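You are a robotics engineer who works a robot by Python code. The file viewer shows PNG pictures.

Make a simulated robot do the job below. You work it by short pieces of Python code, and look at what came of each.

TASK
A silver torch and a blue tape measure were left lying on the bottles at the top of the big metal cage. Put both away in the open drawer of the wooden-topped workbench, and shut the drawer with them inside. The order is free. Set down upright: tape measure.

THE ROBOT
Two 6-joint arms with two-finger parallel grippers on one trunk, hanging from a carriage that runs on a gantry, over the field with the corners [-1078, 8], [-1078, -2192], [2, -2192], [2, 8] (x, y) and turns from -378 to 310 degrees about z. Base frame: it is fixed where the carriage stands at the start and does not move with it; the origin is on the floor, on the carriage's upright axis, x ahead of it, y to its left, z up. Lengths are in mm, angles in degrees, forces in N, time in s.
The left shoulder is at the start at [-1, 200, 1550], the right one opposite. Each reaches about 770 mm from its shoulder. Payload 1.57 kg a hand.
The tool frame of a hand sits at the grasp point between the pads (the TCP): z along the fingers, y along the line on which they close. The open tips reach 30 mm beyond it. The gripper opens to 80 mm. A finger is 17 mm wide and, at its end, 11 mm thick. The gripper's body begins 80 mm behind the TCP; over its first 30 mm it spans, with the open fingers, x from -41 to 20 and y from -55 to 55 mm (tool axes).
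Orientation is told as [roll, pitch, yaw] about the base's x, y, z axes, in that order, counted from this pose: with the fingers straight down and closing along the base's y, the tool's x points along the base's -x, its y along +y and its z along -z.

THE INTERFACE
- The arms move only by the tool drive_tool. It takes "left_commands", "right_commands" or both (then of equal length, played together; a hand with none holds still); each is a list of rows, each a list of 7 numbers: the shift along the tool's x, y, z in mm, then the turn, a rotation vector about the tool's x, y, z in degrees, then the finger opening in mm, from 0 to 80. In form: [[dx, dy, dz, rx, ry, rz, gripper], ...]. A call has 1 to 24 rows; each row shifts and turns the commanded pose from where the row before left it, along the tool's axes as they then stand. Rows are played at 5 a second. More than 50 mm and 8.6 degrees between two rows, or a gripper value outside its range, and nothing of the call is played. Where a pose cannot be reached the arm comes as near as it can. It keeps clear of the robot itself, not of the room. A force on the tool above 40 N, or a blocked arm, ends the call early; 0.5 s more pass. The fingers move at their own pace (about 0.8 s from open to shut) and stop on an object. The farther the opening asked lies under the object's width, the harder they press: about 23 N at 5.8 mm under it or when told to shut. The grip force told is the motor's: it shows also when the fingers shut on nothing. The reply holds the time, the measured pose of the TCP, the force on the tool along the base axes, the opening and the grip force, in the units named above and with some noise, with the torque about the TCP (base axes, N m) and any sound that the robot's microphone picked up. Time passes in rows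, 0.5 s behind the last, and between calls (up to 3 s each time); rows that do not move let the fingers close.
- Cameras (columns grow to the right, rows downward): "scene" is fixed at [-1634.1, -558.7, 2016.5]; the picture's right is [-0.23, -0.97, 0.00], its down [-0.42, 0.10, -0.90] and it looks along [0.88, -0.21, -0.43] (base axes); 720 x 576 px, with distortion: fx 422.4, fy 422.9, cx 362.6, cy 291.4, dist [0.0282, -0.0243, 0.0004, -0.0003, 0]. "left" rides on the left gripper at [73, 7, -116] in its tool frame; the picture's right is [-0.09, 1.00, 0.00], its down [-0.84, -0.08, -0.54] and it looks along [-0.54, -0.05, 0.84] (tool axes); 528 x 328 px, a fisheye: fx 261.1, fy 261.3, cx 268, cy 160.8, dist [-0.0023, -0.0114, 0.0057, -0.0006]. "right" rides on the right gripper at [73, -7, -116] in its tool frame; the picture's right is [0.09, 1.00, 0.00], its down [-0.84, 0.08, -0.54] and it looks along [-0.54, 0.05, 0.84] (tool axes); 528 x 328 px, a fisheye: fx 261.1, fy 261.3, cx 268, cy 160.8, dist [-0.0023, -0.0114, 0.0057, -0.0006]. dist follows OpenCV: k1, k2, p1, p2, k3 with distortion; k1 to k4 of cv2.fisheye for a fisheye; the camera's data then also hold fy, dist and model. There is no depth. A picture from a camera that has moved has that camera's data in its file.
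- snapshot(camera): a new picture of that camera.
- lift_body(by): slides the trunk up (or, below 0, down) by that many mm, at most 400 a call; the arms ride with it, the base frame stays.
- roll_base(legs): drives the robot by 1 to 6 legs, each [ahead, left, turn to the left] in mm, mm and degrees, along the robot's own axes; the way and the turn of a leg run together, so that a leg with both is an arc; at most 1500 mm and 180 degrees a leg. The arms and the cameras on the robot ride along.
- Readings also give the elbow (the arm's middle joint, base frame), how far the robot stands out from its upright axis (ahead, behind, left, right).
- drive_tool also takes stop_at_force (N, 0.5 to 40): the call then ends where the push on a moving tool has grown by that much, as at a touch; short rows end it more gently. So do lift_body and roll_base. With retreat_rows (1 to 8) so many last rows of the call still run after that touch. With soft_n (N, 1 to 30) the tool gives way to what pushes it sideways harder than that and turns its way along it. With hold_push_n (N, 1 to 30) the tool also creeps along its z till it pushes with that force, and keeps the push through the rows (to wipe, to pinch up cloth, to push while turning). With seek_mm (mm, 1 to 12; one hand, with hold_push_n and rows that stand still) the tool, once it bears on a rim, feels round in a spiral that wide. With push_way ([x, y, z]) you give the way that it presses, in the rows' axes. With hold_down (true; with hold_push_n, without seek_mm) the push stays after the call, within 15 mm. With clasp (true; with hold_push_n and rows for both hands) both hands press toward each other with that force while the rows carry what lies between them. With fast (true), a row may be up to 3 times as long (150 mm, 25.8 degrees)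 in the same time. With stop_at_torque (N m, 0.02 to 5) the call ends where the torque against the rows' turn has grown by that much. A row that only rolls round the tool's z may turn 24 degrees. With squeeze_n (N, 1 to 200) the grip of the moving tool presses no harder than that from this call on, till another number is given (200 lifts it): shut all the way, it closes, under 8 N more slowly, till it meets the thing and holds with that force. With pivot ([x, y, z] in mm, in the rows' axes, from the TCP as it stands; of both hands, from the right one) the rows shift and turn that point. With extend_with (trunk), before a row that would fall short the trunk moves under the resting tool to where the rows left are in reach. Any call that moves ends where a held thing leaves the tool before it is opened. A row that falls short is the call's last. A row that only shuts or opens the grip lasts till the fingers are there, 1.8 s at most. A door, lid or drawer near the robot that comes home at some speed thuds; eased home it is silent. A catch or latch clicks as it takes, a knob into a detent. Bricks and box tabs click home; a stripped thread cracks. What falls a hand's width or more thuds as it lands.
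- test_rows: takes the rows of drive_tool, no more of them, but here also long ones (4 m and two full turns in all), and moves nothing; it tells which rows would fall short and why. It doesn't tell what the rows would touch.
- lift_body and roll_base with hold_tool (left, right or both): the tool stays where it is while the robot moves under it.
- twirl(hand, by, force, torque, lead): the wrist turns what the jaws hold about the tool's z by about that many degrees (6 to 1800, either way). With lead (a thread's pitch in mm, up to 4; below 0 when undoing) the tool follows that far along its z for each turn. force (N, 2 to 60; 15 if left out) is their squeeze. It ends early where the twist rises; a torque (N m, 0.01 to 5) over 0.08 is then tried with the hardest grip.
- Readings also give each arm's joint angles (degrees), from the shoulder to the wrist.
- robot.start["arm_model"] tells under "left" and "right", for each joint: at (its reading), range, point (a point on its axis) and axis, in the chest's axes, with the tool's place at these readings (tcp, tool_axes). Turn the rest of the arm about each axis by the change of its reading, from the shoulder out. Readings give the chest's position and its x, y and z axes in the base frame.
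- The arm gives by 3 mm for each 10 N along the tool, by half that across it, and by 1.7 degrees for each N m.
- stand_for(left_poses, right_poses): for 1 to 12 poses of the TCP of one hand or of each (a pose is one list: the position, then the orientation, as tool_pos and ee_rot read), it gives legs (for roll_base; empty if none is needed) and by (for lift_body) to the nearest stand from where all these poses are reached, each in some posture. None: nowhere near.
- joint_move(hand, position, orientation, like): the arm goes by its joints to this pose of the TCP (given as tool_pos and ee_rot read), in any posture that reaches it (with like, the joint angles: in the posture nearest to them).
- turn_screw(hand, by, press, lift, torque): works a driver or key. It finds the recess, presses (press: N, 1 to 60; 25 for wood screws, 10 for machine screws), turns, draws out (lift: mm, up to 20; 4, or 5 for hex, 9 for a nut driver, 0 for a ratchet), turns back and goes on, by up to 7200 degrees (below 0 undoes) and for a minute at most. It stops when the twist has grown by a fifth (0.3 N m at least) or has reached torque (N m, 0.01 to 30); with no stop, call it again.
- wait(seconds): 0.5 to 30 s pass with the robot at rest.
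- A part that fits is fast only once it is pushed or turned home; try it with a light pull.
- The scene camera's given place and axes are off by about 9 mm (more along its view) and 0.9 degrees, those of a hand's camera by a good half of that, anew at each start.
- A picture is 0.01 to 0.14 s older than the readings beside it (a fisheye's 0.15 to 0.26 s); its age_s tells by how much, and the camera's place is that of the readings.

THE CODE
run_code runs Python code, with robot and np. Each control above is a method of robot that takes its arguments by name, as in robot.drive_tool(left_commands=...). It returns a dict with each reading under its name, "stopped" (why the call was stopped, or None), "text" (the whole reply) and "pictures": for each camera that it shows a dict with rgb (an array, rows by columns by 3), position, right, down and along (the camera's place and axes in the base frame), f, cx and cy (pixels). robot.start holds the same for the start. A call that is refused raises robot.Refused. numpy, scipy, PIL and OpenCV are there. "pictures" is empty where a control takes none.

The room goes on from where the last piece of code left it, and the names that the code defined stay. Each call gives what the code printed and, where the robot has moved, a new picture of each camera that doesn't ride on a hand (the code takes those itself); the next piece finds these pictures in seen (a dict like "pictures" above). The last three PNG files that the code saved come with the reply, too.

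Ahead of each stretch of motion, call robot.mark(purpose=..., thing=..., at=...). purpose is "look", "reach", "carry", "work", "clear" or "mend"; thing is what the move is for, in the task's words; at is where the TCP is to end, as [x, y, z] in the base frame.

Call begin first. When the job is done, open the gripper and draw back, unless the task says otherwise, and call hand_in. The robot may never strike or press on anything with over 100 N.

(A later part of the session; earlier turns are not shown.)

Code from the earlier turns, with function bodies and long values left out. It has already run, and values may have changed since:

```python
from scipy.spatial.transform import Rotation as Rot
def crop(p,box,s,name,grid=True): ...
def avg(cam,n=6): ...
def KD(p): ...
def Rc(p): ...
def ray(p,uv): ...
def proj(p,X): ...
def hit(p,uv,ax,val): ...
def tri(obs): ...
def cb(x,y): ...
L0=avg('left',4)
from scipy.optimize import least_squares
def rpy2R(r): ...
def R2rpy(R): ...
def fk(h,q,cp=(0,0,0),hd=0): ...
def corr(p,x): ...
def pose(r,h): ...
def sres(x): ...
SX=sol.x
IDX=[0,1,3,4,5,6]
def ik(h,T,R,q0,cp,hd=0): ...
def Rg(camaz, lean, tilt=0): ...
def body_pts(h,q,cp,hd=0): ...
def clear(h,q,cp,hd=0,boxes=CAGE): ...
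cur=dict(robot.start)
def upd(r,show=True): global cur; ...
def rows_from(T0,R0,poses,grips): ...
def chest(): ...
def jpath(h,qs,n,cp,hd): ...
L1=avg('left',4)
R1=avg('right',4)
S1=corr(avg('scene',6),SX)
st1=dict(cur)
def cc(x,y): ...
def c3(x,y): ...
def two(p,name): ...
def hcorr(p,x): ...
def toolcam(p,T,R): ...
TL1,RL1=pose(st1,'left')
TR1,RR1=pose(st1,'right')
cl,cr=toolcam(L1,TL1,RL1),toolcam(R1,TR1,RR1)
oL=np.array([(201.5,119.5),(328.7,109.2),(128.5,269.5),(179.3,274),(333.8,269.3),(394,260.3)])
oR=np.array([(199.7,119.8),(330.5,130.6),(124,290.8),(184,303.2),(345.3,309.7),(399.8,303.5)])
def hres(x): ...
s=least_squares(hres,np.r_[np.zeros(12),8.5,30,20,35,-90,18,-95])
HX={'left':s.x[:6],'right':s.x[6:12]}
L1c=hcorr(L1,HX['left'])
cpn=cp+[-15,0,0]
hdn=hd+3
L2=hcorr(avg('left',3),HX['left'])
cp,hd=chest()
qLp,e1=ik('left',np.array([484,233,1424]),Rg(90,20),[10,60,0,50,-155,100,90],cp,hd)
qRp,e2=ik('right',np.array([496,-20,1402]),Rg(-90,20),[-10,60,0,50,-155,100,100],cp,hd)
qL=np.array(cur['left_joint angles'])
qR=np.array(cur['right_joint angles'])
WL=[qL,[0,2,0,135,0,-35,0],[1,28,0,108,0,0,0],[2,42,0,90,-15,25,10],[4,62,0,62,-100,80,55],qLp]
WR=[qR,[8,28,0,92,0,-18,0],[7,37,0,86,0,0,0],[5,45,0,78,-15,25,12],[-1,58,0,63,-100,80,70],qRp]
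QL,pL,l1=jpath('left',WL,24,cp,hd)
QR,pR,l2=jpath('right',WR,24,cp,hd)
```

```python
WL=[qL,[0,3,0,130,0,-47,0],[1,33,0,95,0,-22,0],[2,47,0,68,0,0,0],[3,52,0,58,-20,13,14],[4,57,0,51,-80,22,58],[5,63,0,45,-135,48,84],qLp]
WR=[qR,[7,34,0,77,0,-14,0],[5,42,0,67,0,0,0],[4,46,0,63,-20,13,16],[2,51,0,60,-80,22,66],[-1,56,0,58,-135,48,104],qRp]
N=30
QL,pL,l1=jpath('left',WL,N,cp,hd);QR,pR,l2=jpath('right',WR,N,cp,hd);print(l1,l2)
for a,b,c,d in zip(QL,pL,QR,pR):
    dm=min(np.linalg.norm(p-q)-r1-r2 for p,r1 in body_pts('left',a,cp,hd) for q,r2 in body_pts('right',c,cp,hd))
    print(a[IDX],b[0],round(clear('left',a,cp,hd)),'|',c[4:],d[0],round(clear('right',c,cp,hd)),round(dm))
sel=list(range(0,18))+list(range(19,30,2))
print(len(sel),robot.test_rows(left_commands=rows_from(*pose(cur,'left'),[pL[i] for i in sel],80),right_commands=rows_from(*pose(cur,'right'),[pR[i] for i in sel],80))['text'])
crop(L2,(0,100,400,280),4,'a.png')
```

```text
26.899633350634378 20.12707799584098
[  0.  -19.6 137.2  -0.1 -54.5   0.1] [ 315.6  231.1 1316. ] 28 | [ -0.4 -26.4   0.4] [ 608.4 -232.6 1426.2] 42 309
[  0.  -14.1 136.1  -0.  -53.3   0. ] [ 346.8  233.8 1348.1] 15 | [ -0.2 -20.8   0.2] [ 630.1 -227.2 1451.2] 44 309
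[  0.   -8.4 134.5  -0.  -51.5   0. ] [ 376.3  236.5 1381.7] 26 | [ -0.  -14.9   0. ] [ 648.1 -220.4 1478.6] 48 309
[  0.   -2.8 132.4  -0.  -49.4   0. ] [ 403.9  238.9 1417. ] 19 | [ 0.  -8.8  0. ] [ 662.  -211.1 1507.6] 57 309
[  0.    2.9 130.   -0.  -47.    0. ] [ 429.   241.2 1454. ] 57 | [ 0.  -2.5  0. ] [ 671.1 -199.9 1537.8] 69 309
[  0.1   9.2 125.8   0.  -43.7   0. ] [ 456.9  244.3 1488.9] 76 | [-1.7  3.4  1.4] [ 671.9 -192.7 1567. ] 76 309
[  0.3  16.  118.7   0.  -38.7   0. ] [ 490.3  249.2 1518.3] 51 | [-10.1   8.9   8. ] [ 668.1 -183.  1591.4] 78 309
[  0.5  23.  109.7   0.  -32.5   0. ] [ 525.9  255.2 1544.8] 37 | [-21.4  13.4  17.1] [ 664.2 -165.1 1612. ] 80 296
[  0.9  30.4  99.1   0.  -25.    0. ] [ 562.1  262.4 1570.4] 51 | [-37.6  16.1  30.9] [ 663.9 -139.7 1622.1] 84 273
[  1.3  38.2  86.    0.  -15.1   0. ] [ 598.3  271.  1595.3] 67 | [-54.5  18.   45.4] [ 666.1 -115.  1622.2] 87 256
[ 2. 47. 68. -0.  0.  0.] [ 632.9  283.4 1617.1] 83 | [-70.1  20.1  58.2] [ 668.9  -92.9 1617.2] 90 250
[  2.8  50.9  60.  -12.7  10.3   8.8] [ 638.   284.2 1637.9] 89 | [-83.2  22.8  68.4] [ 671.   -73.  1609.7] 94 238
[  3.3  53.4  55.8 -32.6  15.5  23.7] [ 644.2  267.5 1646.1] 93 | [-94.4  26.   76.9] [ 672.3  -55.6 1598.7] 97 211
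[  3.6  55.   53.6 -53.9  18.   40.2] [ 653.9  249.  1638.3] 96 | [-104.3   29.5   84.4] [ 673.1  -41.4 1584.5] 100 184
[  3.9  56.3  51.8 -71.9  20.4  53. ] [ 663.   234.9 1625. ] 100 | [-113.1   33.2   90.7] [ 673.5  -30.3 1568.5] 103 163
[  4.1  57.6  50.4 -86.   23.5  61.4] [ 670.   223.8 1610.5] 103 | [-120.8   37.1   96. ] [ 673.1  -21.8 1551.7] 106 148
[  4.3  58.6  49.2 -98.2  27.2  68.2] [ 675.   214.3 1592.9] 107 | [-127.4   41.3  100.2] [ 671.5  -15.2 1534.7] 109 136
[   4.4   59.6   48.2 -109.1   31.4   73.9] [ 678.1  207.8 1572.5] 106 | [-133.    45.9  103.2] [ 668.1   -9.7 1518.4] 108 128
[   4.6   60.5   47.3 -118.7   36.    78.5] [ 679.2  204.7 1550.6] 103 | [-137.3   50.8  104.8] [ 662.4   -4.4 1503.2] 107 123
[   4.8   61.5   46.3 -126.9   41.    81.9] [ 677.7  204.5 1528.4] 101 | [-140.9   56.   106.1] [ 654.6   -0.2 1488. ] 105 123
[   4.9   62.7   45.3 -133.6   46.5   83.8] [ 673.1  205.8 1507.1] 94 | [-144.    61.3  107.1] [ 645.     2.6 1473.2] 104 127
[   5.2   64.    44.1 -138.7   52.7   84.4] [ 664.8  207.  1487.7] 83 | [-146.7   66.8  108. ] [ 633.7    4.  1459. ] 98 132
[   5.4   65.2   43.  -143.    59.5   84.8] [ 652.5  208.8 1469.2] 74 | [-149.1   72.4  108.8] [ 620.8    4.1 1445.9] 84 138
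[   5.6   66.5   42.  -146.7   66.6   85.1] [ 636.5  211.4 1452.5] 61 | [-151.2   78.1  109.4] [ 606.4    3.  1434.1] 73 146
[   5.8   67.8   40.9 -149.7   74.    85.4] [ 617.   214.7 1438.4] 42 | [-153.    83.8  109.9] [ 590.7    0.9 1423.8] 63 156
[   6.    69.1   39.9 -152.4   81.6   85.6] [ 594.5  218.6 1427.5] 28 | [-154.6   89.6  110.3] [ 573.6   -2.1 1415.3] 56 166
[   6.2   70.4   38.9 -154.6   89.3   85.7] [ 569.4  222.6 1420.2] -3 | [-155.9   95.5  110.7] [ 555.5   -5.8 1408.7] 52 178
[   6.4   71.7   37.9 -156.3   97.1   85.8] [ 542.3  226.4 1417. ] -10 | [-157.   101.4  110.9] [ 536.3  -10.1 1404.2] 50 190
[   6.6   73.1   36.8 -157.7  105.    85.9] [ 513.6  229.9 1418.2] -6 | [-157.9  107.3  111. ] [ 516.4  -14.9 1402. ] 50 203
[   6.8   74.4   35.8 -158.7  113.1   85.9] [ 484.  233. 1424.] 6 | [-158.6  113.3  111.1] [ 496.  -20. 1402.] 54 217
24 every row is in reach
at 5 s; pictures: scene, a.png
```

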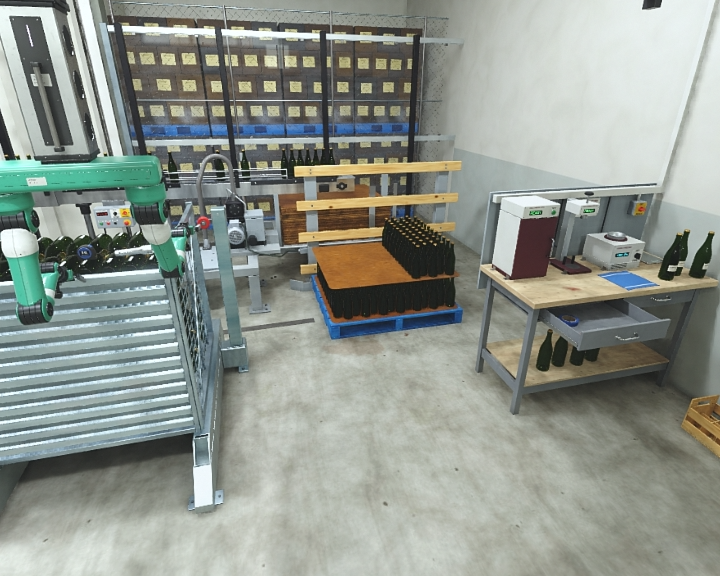

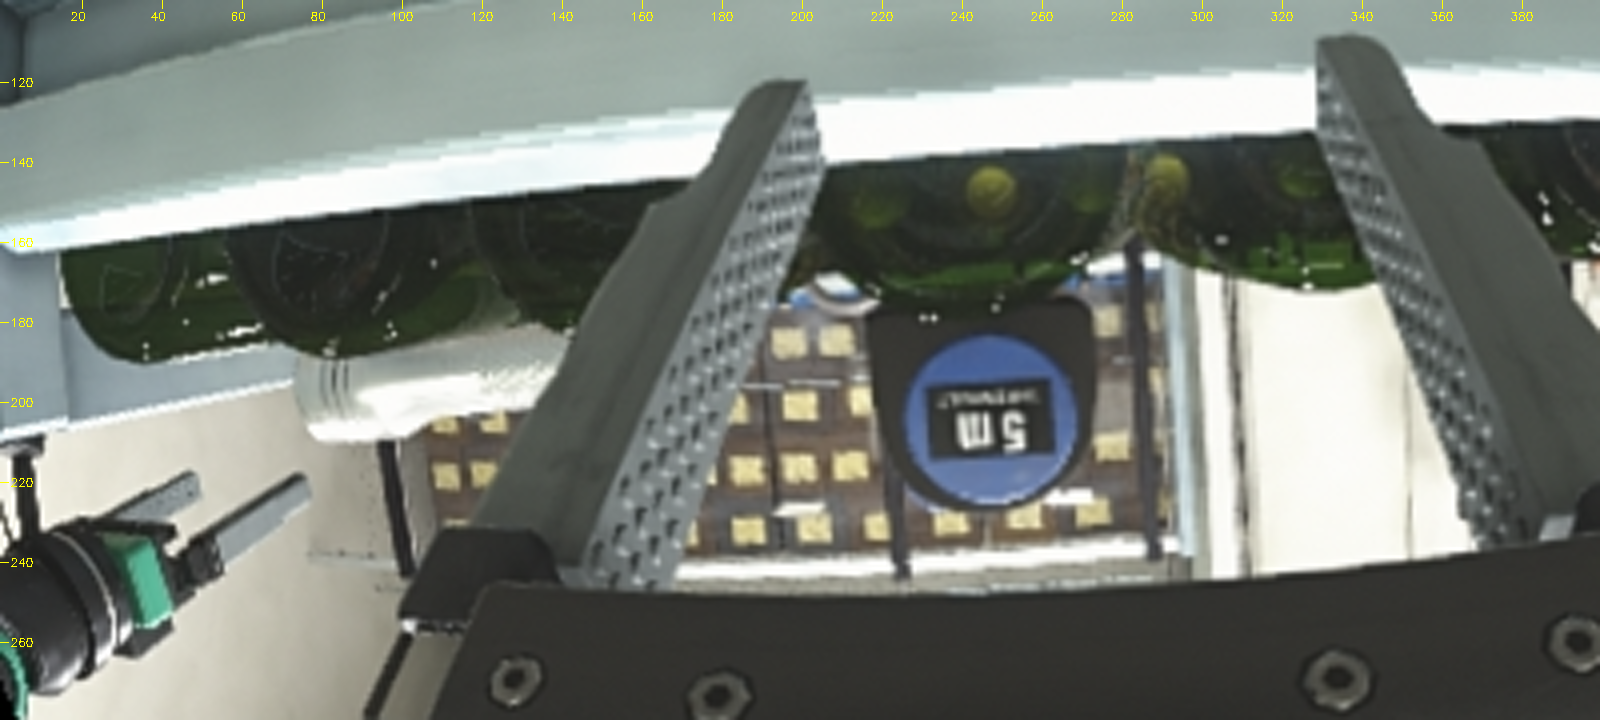

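```python
WL=[qL,[0,0,0,134,0,-40,0],[1,31,0,101,0,-17,0],[2,47,0,72,0,0,0],[3,53,0,62,-20,13,14],[4,62,0,53,-80,22,58],[5,72,0,45,-135,50,84],qLp]
WR=[qR,[7,34,0,77,0,-14,0],[5,42,0,67,0,0,0],[4,46,0,63,-20,13,16],[2,53,0,60,-80,22,66],[-1,60,0,58,-135,48,104],qRp]
N=30
QL,pL,l1=jpath('left',WL,N,cp,hd);QR,pR,l2=jpath('right',WR,N,cp,hd);print(l1,l2)
cL=[round(clear('left',a,cp,hd)) for a in QL];cR=[round(clear('right',a,cp,hd)) for a in QR]
print(cL,cR,QL[:,5],QR[:,5])
rl=rows_from(*pose(cur,'left'),pL,80);rr=rows_from(*pose(cur,'right'),pR,80)
t=robot.test_rows(left_commands=rl[:24],right_commands=rr[:24])['text'];print(t)
if min(cL[:24])>=20 and min(cR[:24])>=20 and t.startswith('every'):
    robot.mark(purpose='reach',thing='blue tape measure and silver torch',at=[480,206,1353])
    r=upd(robot.drive_tool(left_commands=rl[:24],right_commands=rr[:24]))
    L3=hcorr(avg('left',4),HX['left']);R3=hcorr(avg('right',4),HX['right'])
    crop(L3,(0,0,528,328),3,'a.png');crop(R3,(0,0,528,328),3,'b.png');print(pL[23][0],QL[23],pR[23][0],QR[23])
```

```text
28.231967649687924 20.31611180628018
[28, 25, 33, 45, 88, 98, 74, 64, 78, 95, 104, 104, 112, 124, 134, 143, 152, 160, 168, 173, 176, 163, 146, 119, 89, 54, 23, 10, 5, 6] [42, 44, 49, 57, 70, 76, 78, 81, 86, 92, 99, 106, 112, 119, 125, 130, 134, 138, 141, 141, 137, 126, 110, 95, 82, 72, 64, 58, 54, 54] [-52.5 -49.8 -46.8 -43.7 -40.4 -36.5 -31.3 -25.5 -18.9 -11.   -0.7   9.7  15.3  18.   20.6  24.2  28.6  33.5  38.8  44.4  50.3  56.5  63.2  70.
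  77.   84.1  91.3  98.5 105.8 113.1] [-26.3 -20.7 -14.8  -8.6  -2.2   3.8   9.3  13.7  16.3  18.2  20.4  23.3  26.8  30.6  34.6  38.9  43.4  48.1  53.1  58.2  63.5  68.9  74.3  79.8
  85.3  90.9  96.5 102.1 107.7 113.3]
every row is in reach
t: 10.1
left_tool_pos: [645.3, 213.0, 1520.0]
left_ee_rot: [50.5, -25.8, -97.7]
left_ft_force: [-0.5, -0.7, 0.4]
left_torque: [-0.03, 0.01, 0.01]
left_grip_width: 79.9
left_gripper_force: 0.1
left_joint angles: [5.5, 74.7, 0.0, 38.8, -147.0, 68.9, 84.4]
left_elbow: [257.1, 254.6, 1588.1]
right_tool_pos: [608.3, 3.8, 1457.3]
right_ee_rot: [-33.5, -36.8, 95.6]
right_ft_force: [-0.9, -0.2, -0.3]
right_torque: [-0.02, -0.02, 0.03]
right_grip_width: 79.9
right_gripper_force: 0.0
right_joint angles: [-3.5, 61.6, 0.0, 58.1, -151.7, 80.1, 110.0]
right_elbow: [277.5, -155.0, 1519.3]
left joints allow a turn about the tool's z of: [250.0, -80.0]
right joints allow a turn about the tool's z of: [60.0, -280.0]
trunk travel left (down, up): [-634.0, 2.0]
robot x, y, heading: [-18.1, 0.0, 5.2]
stands out: [740.0, 94.0, 304.0, 266.0]
chest position: [-19.1, 0.0, 1635.0]
chest axes: [[0.9955, 0.0945, 0.0], [-0.0945, 0.9955, 0.0], [0.0, 0.0, 1.0]]
[ 644.2  212.7 1520. ] [   5.6   73.4    0.    41.5 -147.3   70.    85.2] [ 609.6    3.7 1457. ] [  -3.8   62.3    0.    56.7 -151.7   79.8  109.6]
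at 10 s; pictures: scene, a.png, b.png
```

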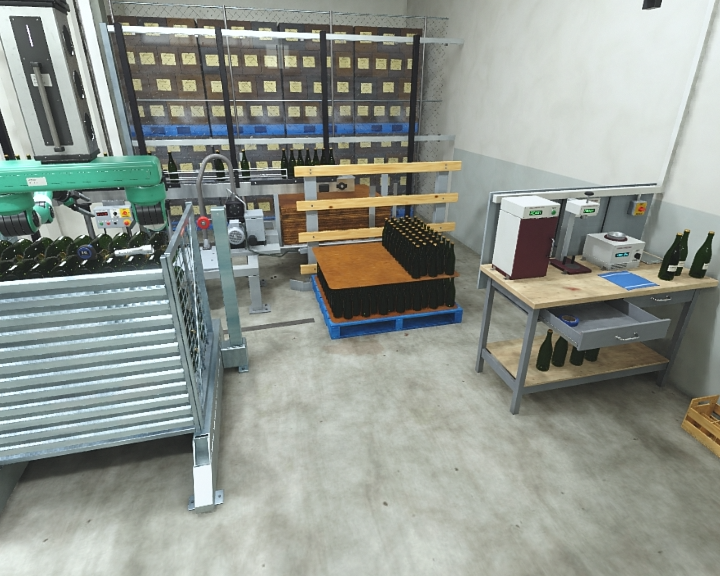

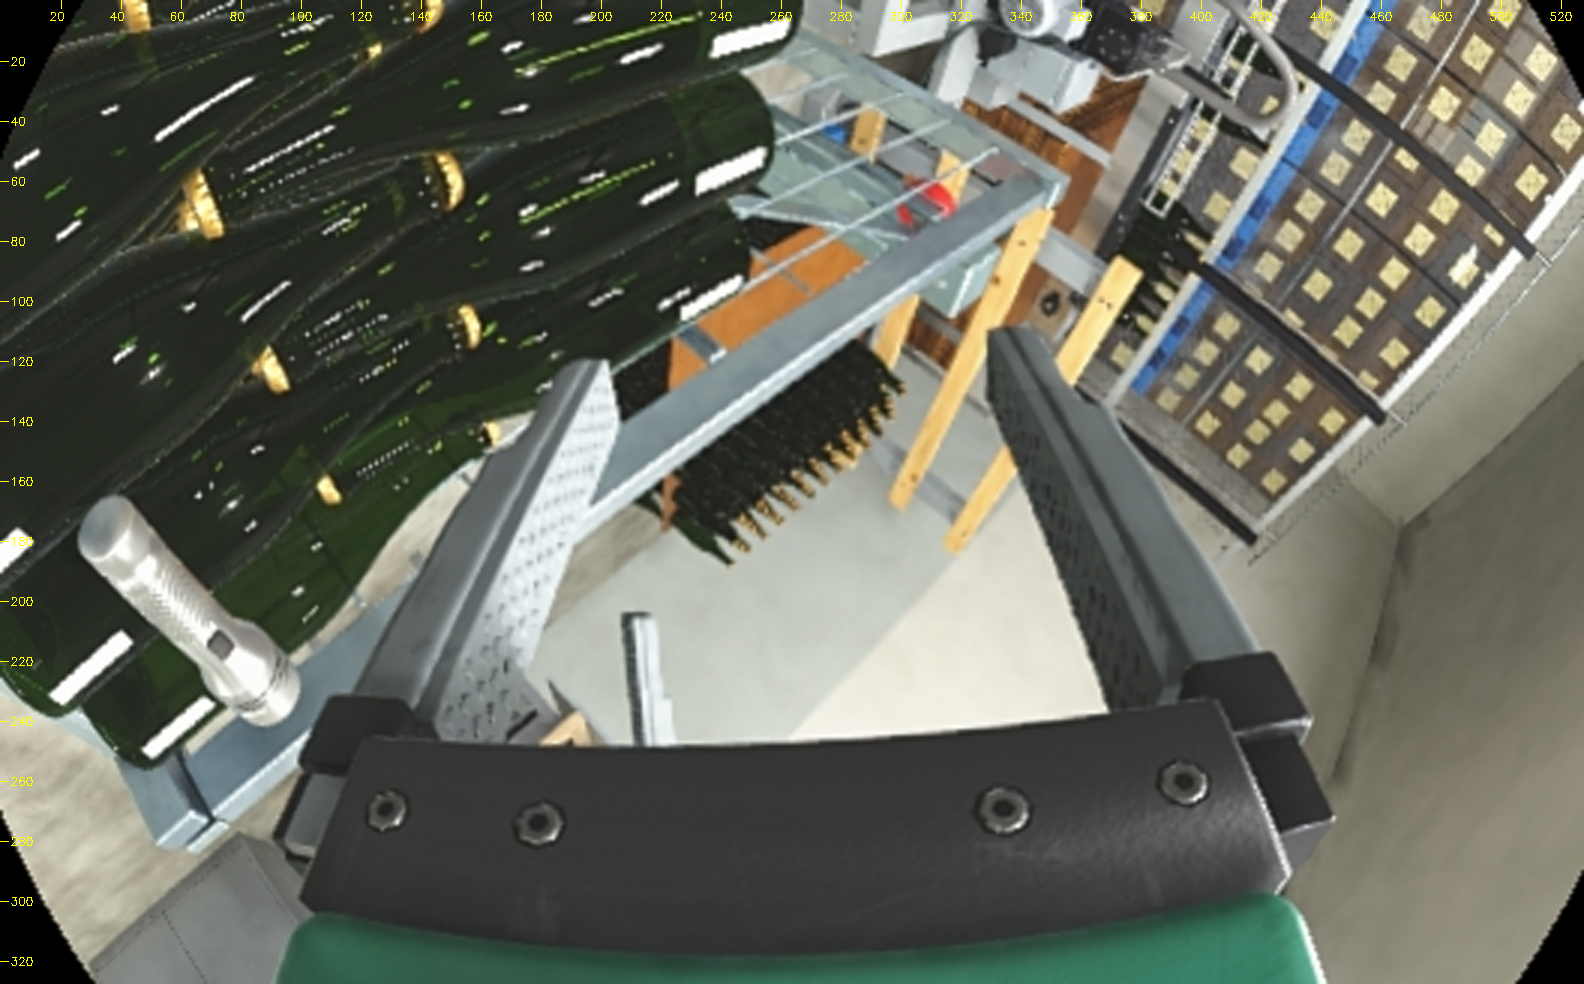

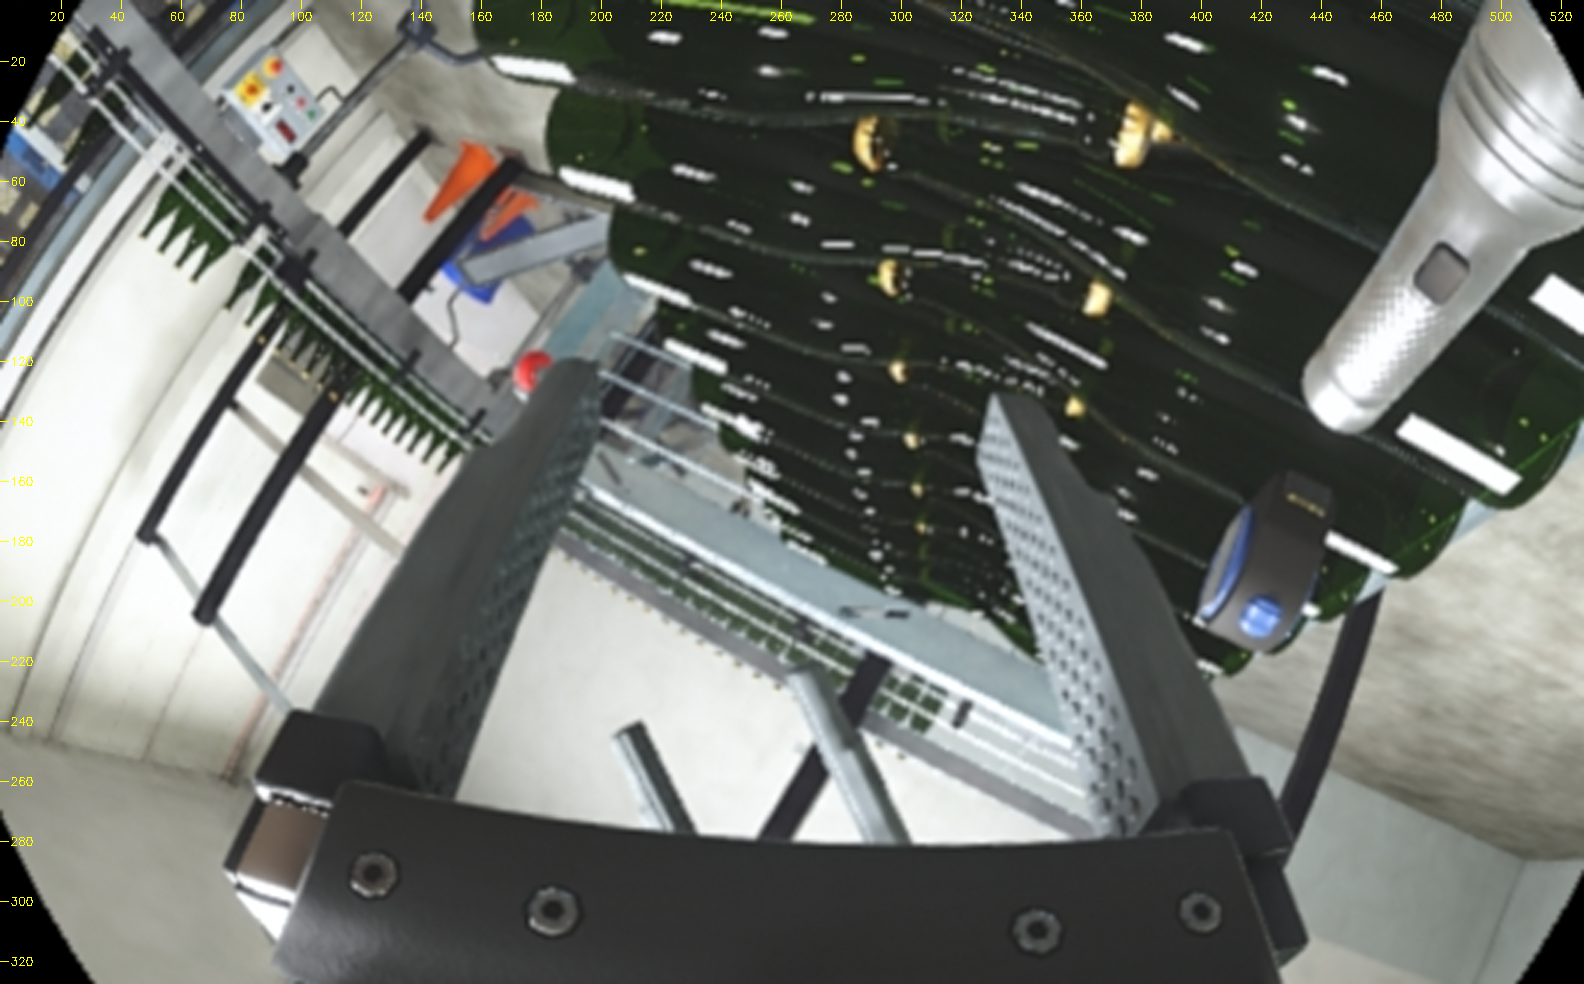

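```python
st3=dict(cur);S3=corr(avg('scene',6),SX)
print('switch',tri([(L3,c3(219,642)),(R3,c3(1442,273))]))
print('tail',tri([(L3,c3(104,532)),(L1c,c3(594,578)),(S1,cc(572,320))]))
print('tape button',tri([(R3,c3(1261,615)),(S1,(89.3,245.3))]),tri([(R3,c3(1261,615)),(L1c,(264,232))]))
for z in(1325,1330): print(z,'axis',[hit(R3,c3(*q),2,z) for q in[(1340,398),(1400,320),(1455,245),(1520,120)]],[hit(L3,c3(*q),2,z) for q in[(104,532),(175,605),(215,645),(270,695)]])
TL,RL=pose(cur,'left');TR,RR=pose(cur,'right')
print(proj(R3,[TL+RL@[0,s*44,29] for s in(1,-1)]),c3(626,731),c3(800,672))
crop(R3,(380,140,470,230),10,'a.png');crop(L3,(10,150,120,255),9,'b.png')
```

```text
switch (array([ 499.5,   11.2, 1338.3]), [1.0, 1.0])
tail (array([ 494.3,   98.8, 1325.3]), [0.9, 2.5, 2.6])
tape button (array([ 476.4,  186.2, 1372.2]), [2.1, 2.1]) (array([ 476.8,  181.7, 1373.8]), [2.0, 2.0])
1325 axis [array([ 496.7,   92.9, 1325. ]), array([ 496.9,   46.5, 1325. ]), array([ 496.5,   11.6, 1325. ]), array([ 499.5,  -31.5, 1325. ])] [array([ 493.3,   98.4, 1325. ]), array([ 492.7,   35.6, 1325. ]), array([ 491.3,   -7.6, 1325. ]), array([ 489.6,  -77.9, 1325. ])]
1330 axis [array([ 498.7,   86.4, 1330. ]), array([ 498.9,   41.4, 1330. ]), array([ 498.6,    7.6, 1330. ]), array([ 501.5,  -34.2, 1330. ])] [array([ 495. ,  103.1, 1330. ]), array([ 494.4,   41.6, 1330. ]), array([ 493. ,   -0.7, 1330. ]), array([ 491.4,  -69.5, 1330. ])]
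[[210.1 242.5]
 [267.3 222.9]] (208.16666666666666, 243.16666666666666) (266.1666666666667, 223.5)
at 10 s; pictures: a.png, b.png
```

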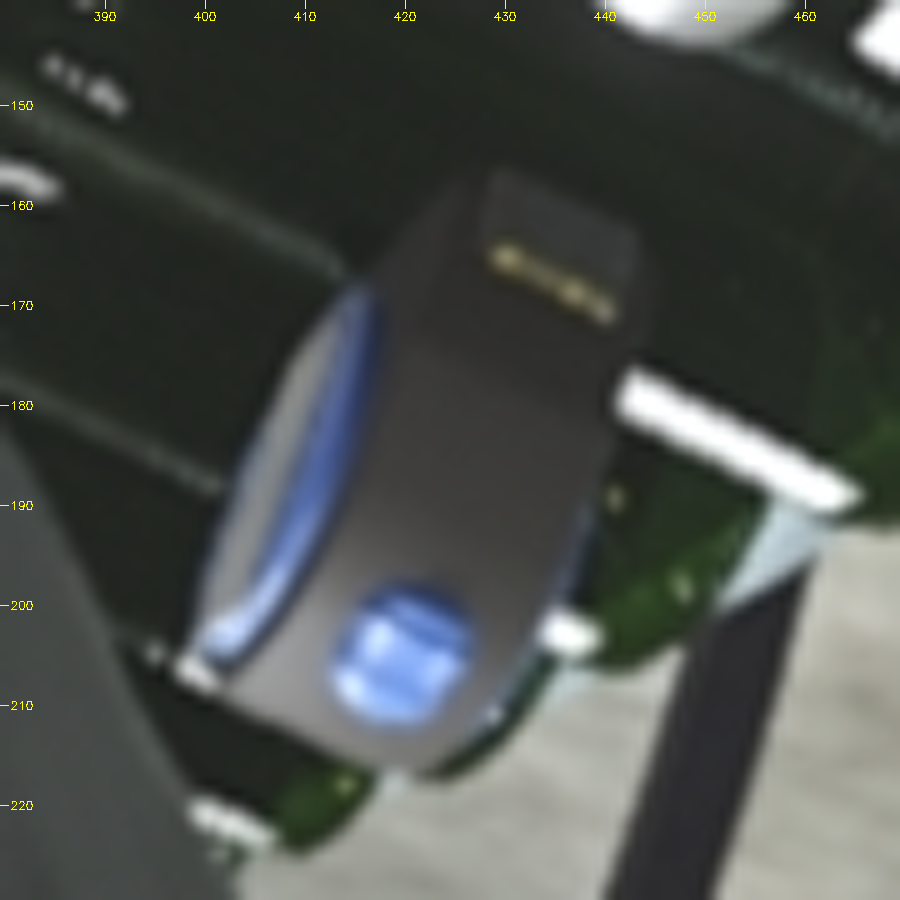

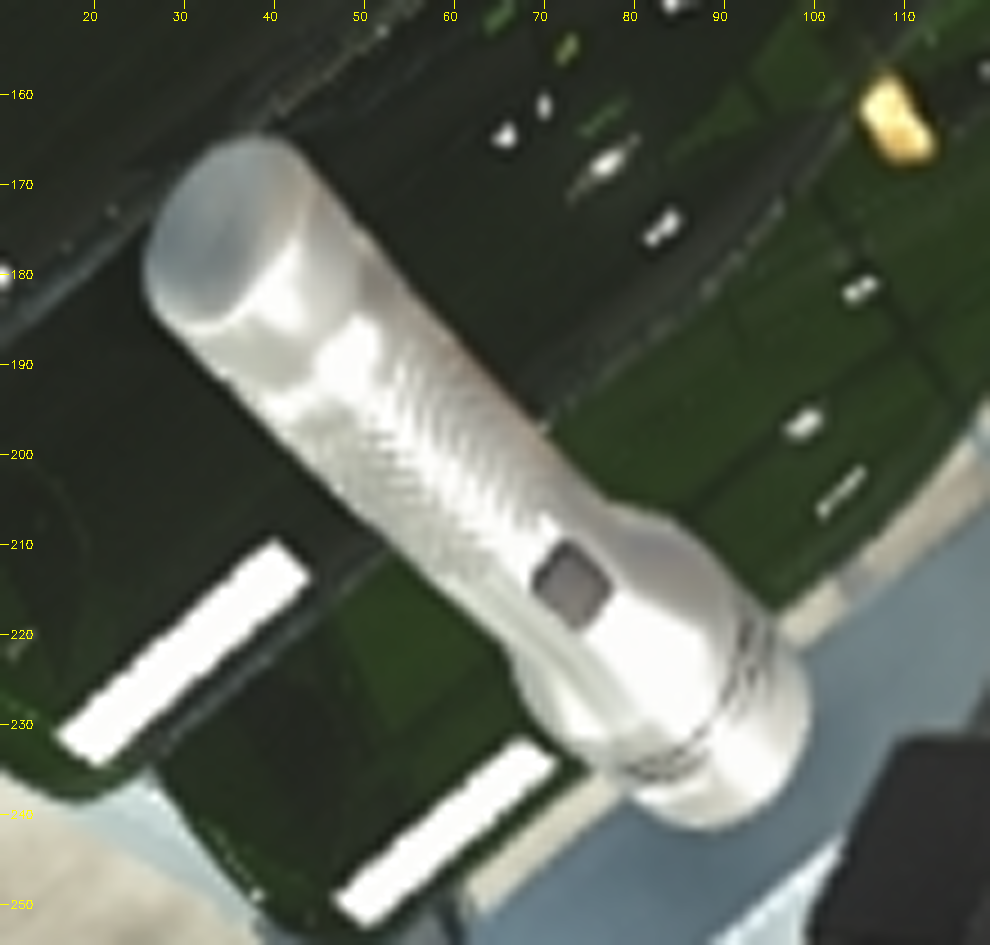

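```python
cp,hd=chest()
def pose_path(h,T1,R1,n,via=None):
    # joint-smooth path from the measured pose to (T1,R1), model offset blended out
    cp,hd=chest();q0=np.array(cur[h+'_joint angles']);T0,R0=pose(cur,h)
    qa,e0=ik(h,T0,R0,q0,cp,hd);qb,e=ik(h,T1,R1,qa,cp,hd)
    Q,ps,L=jpath(h,[qa]+(via or [])+[qb],n,cp,hd);ps[-1]=(np.array(T1,float),R1)
    return Q,ps,L,e
QL,pL,l1,e1=pose_path('left',np.array([482,234,1428.]),Rg(90,20),8)
QR,pR,l2,e2=pose_path('right',np.array([496,-11,1395.]),Rg(-90,20),8)
cL=[round(clear('left',a,cp,hd)) for a in QL];print(l1,l2,e1,e2,QL[-1],QR[-1],cL)
rl=rows_from(*pose(cur,'left'),pL,80);rr=rows_from(*pose(cur,'right'),pR,60)
t=robot.test_rows(left_commands=rl,right_commands=rr)['text'];print(t)
if t.startswith('every') and min(cL)>4:
    r=upd(robot.drive_tool(left_commands=rl,right_commands=rr))
    L4=hcorr(avg('left',4),HX['left']);R4=hcorr(avg('right',4),HX['right'])
    crop(L4,(0,0,528,328),3,'a.png');crop(R4,(0,0,528,328),3,'b.png')
```

```text
5.6267720195470945 4.108781166959771 1.9975897149436544e-13 3.560742470543096e-13 [   7.    74.     0.    37.7 -158.4  114.5   86.4] [  -7.4   63.1    0.    54.3 -159.   111.5  111.3] [98, 71, 45, 24, 15, 11, 9, 10]
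every row is in reach
t: 12.6
left_tool_pos: [482.1, 235.1, 1429.8]
left_ee_rot: [-0.1, -19.7, -90.2]
left_ft_force: [-0.4, 0.6, 0.4]
left_torque: [0.0, 0.0, -0.03]
left_grip_width: 79.9
left_gripper_force: 0.0
left_joint angles: [6.8, 74.6, 0.0, 36.6, -158.8, 114.2, 86.0]
left_elbow: [254.9, 262.5, 1585.6]
right_tool_pos: [495.4, -13.9, 1396.8]
right_ee_rot: [0.3, -19.6, 90.1]
right_ft_force: [-0.7, 0.4, -0.1]
right_torque: [0.03, 0.03, 0.03]
right_grip_width: 60.4
right_gripper_force: 0.1
right_joint angles: [-7.1, 63.5, 0.0, 54.1, -159.2, 112.1, 111.2]
right_elbow: [279.1, -135.9, 1529.8]
left joints allow a turn about the tool's z of: [250.0, -80.0]
right joints allow a turn about the tool's z of: [60.0, -280.0]
trunk travel left (down, up): [-634.0, 2.0]
robot x, y, heading: [-18.1, 0.0, 5.2]
stands out: [579.0, 94.0, 324.0, 270.0]
chest position: [-19.1, 0.0, 1635.0]
chest axes: [[0.9955, 0.0945, 0.0], [-0.0945, 0.9955, 0.0], [0.0, 0.0, 1.0]]
at 13 s; pictures: scene, a.png, b.png
```

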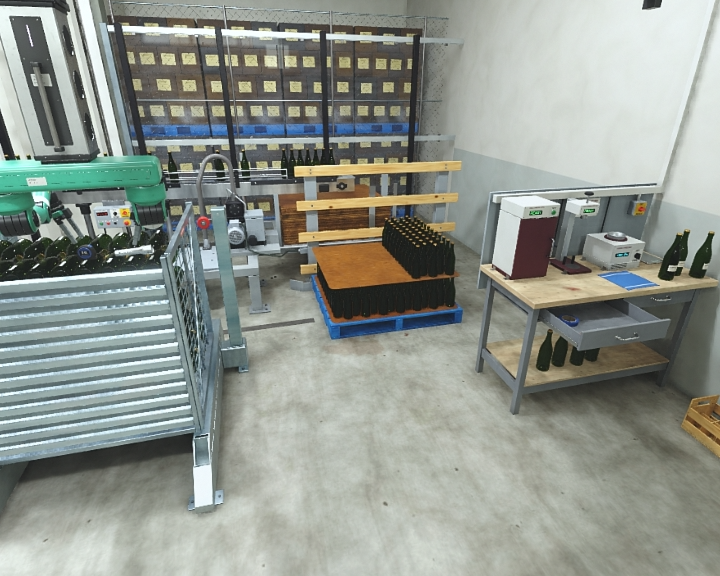

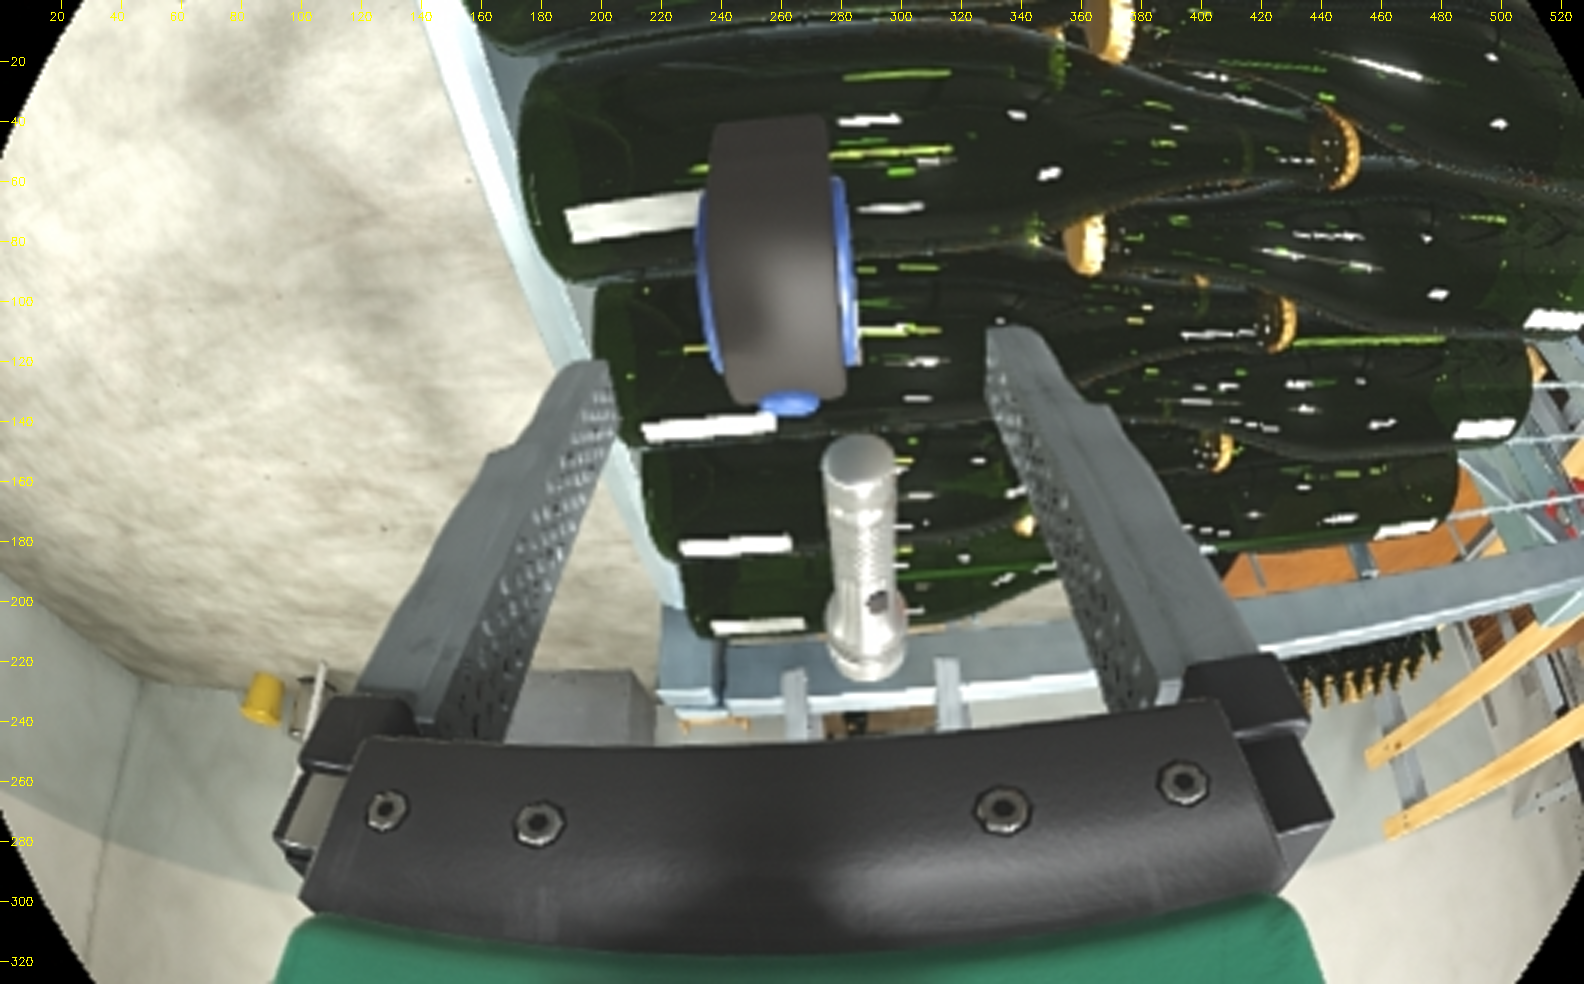

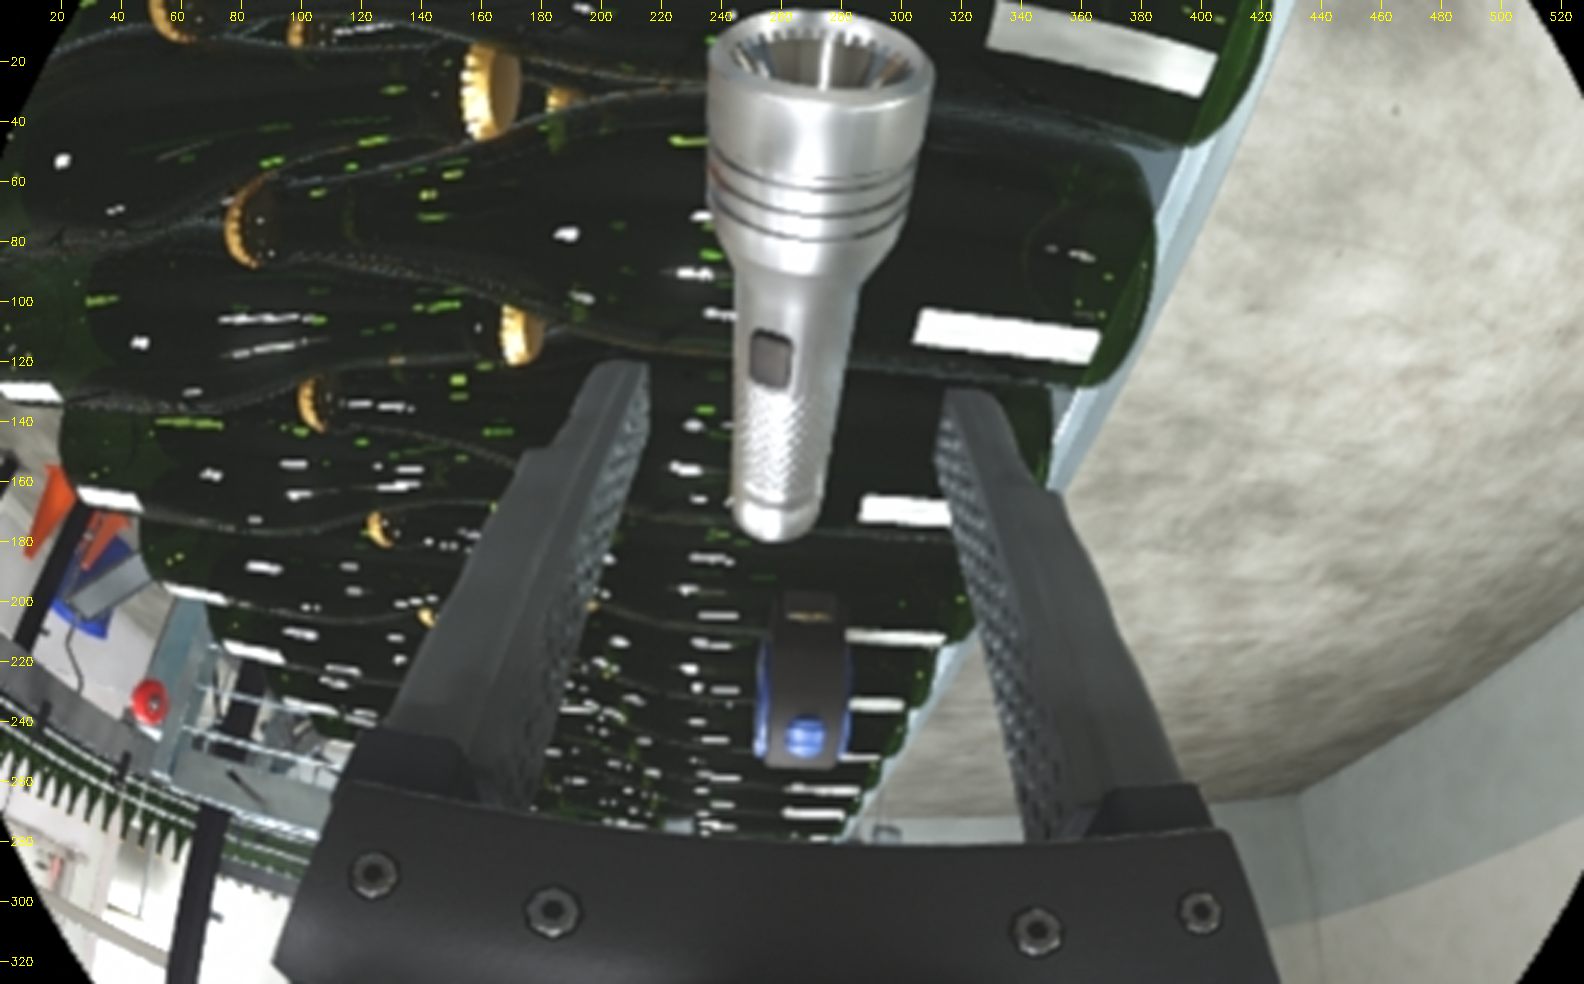

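```python
st4=dict(cur)
print('switch',tri([(L3,c3(219,642)),(R3,c3(1442,273)),(L4,c3(878,601)),(R4,c3(771,358))]),tri([(R3,c3(1442,273)),(R4,c3(771,358))]))
print('tail',tri([(L3,c3(104,532)),(L1c,c3(594,578)),(L4,c3(858,461))]))
print('button',tri([(R3,c3(1261,615)),(R4,c3(805,736)),(L4,c3(789,403))]))
print('head face',[hit(R4,c3(*q),1,-68) for q in[(709,50),(935,68),(822,57)]])
print('body',[hit(R4,c3(*q),2,1325) for q in[(734,330),(849,340),(733,490),(823,497)]])
print('tape sides',[hit(L4,c3(*q),2,1348) for q in[(698,285),(853,272)]])
print('tape bottom rear',[hit(L4,c3(*q),1,239) for q in[(714,125),(826,116)]])
print('tape top',[hit(L4,c3(*q),1,188) for q in[(729,401),(846,393)]],[hit(R4,c3(803,767),1,212)])
print('tape bottom front',[hit(R4,c3(*q),1,170) for q in[(775,591),(848,595)]])
print('L1',[hit(L1c,q,0,463) for q in[(250.5,180),(313,176),(285.3,209.3),(287,235),(315,205)]])
```

```text
switch (array([ 500.9,   10.1, 1340. ]), [2.9, 0.4, 2.8, 0.4]) (array([ 501. ,   10.1, 1339.5]), [0.0, 0.0])
tail (array([ 495.6,  100.5, 1327.2]), [1.5, 0.7, 1.4])
button (array([ 476.6,  183.7, 1371.4]), [0.4, 0.8, 0.7])
head face [array([ 516.7,  -68. , 1342.6]), array([ 476.4,  -68. , 1340.5]), array([ 496.8,  -68. , 1342. ])]
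body [array([ 511.1,   14.9, 1325. ]), array([ 481.2,   15. , 1325. ]), array([ 509.8,   83.8, 1325. ]), array([ 480.5,   83.8, 1325. ])]
tape sides [array([ 454.8,  209.8, 1348. ]), array([ 497.7,  209.5, 1348. ])]
tape bottom rear [array([ 461.5,  239. , 1308.3]), array([ 494.2,  239. , 1309.7])]
tape top [array([ 461.1,  188. , 1372.7]), array([ 493.1,  188. , 1373.2])] [array([ 474. ,  212. , 1376.7])]
tape bottom front [array([ 491.6,  170. , 1312.5]), array([ 460.3,  170. , 1312.1])]
L1 [array([ 463. ,  173.2, 1312.6]), array([ 463. ,  241.2, 1313.1]), array([ 463. ,  208.7, 1347.4]), array([ 463. ,  208.7, 1377. ]), array([ 463. ,  241.5, 1345.2])]
at 13 s; pictures: none, as the robot has not moved
```

```python
from scipy.spatial.transform import Slerp
def line(h,T1,R1,n,ease=True):
    T0,R0=pose(cur,h);sl=Slerp([0,1],Rot.from_matrix([R0,R1]));u=np.linspace(0,1,n+1)[1:]
    if ease: u=np.clip(1-(1-u)**1.6,0,1)
    return [(T0+(np.array(T1)-T0)*v,sl(v).as_matrix()) for v in u]
def rows(h,ps,g): return rows_from(*pose(cur,h),ps,g)
rl=rows('left',line('left',[476.5,210,1351],Rg(89.5,20),7),68)
rr=rows('right',line('right',[496,8,1344],Rg(-90,20),7),56)
t=robot.test_rows(left_commands=rl,right_commands=rr)['text'];print(t)
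if t.startswith('every'):
    robot.mark(purpose='reach',thing='blue tape measure and silver torch',at=[476.5,210,1351])
    r=upd(robot.drive_tool(left_commands=rl,right_commands=rr))
    L5=hcorr(avg('left',3),HX['left']);R5=hcorr(avg('right',3),HX['right'])
    crop(L5,(0,0,528,328),2,'a.png');crop(R5,(0,0,528,328),2,'b.png')
```

```text
every row is in reach
t: 14.5
left_tool_pos: [476.0, 209.1, 1350.3]
left_ee_rot: [0.1, -20.1, -90.2]
left_ft_force: [-0.7, 0.0, 0.2]
left_torque: [-0.01, 0.02, -0.02]
left_grip_width: 68.1
left_gripper_force: 0.1
left_joint angles: [4.3, 63.5, 0.0, 42.3, -159.1, 108.1, 86.3]
left_elbow: [244.4, 244.7, 1531.0]
right_tool_pos: [496.5, 9.7, 1343.2]
right_ee_rot: [0.2, -20.1, 90.1]
right_ft_force: [0.9, 0.3, -0.1]
right_torque: [0.0, -0.01, -0.02]
right_grip_width: 55.9
right_gripper_force: 0.0
right_joint angles: [-9.3, 61.0, 0.0, 46.3, -160.1, 101.5, 109.5]
right_elbow: [268.9, -130.1, 1516.7]
left joints allow a turn about the tool's z of: [250.0, -80.0]
right joints allow a turn about the tool's z of: [60.0, -280.0]
trunk travel left (down, up): [-634.0, 2.0]
robot x, y, heading: [-18.1, 0.0, 5.2]
stands out: [565.0, 94.0, 299.0, 272.0]
chest position: [-19.1, 0.0, 1635.0]
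chest axes: [[0.9955, 0.0945, 0.0], [-0.0945, 0.9955, 0.0], [0.0, 0.0, 1.0]]
at 14 s; pictures: scene, a.png, b.png
```

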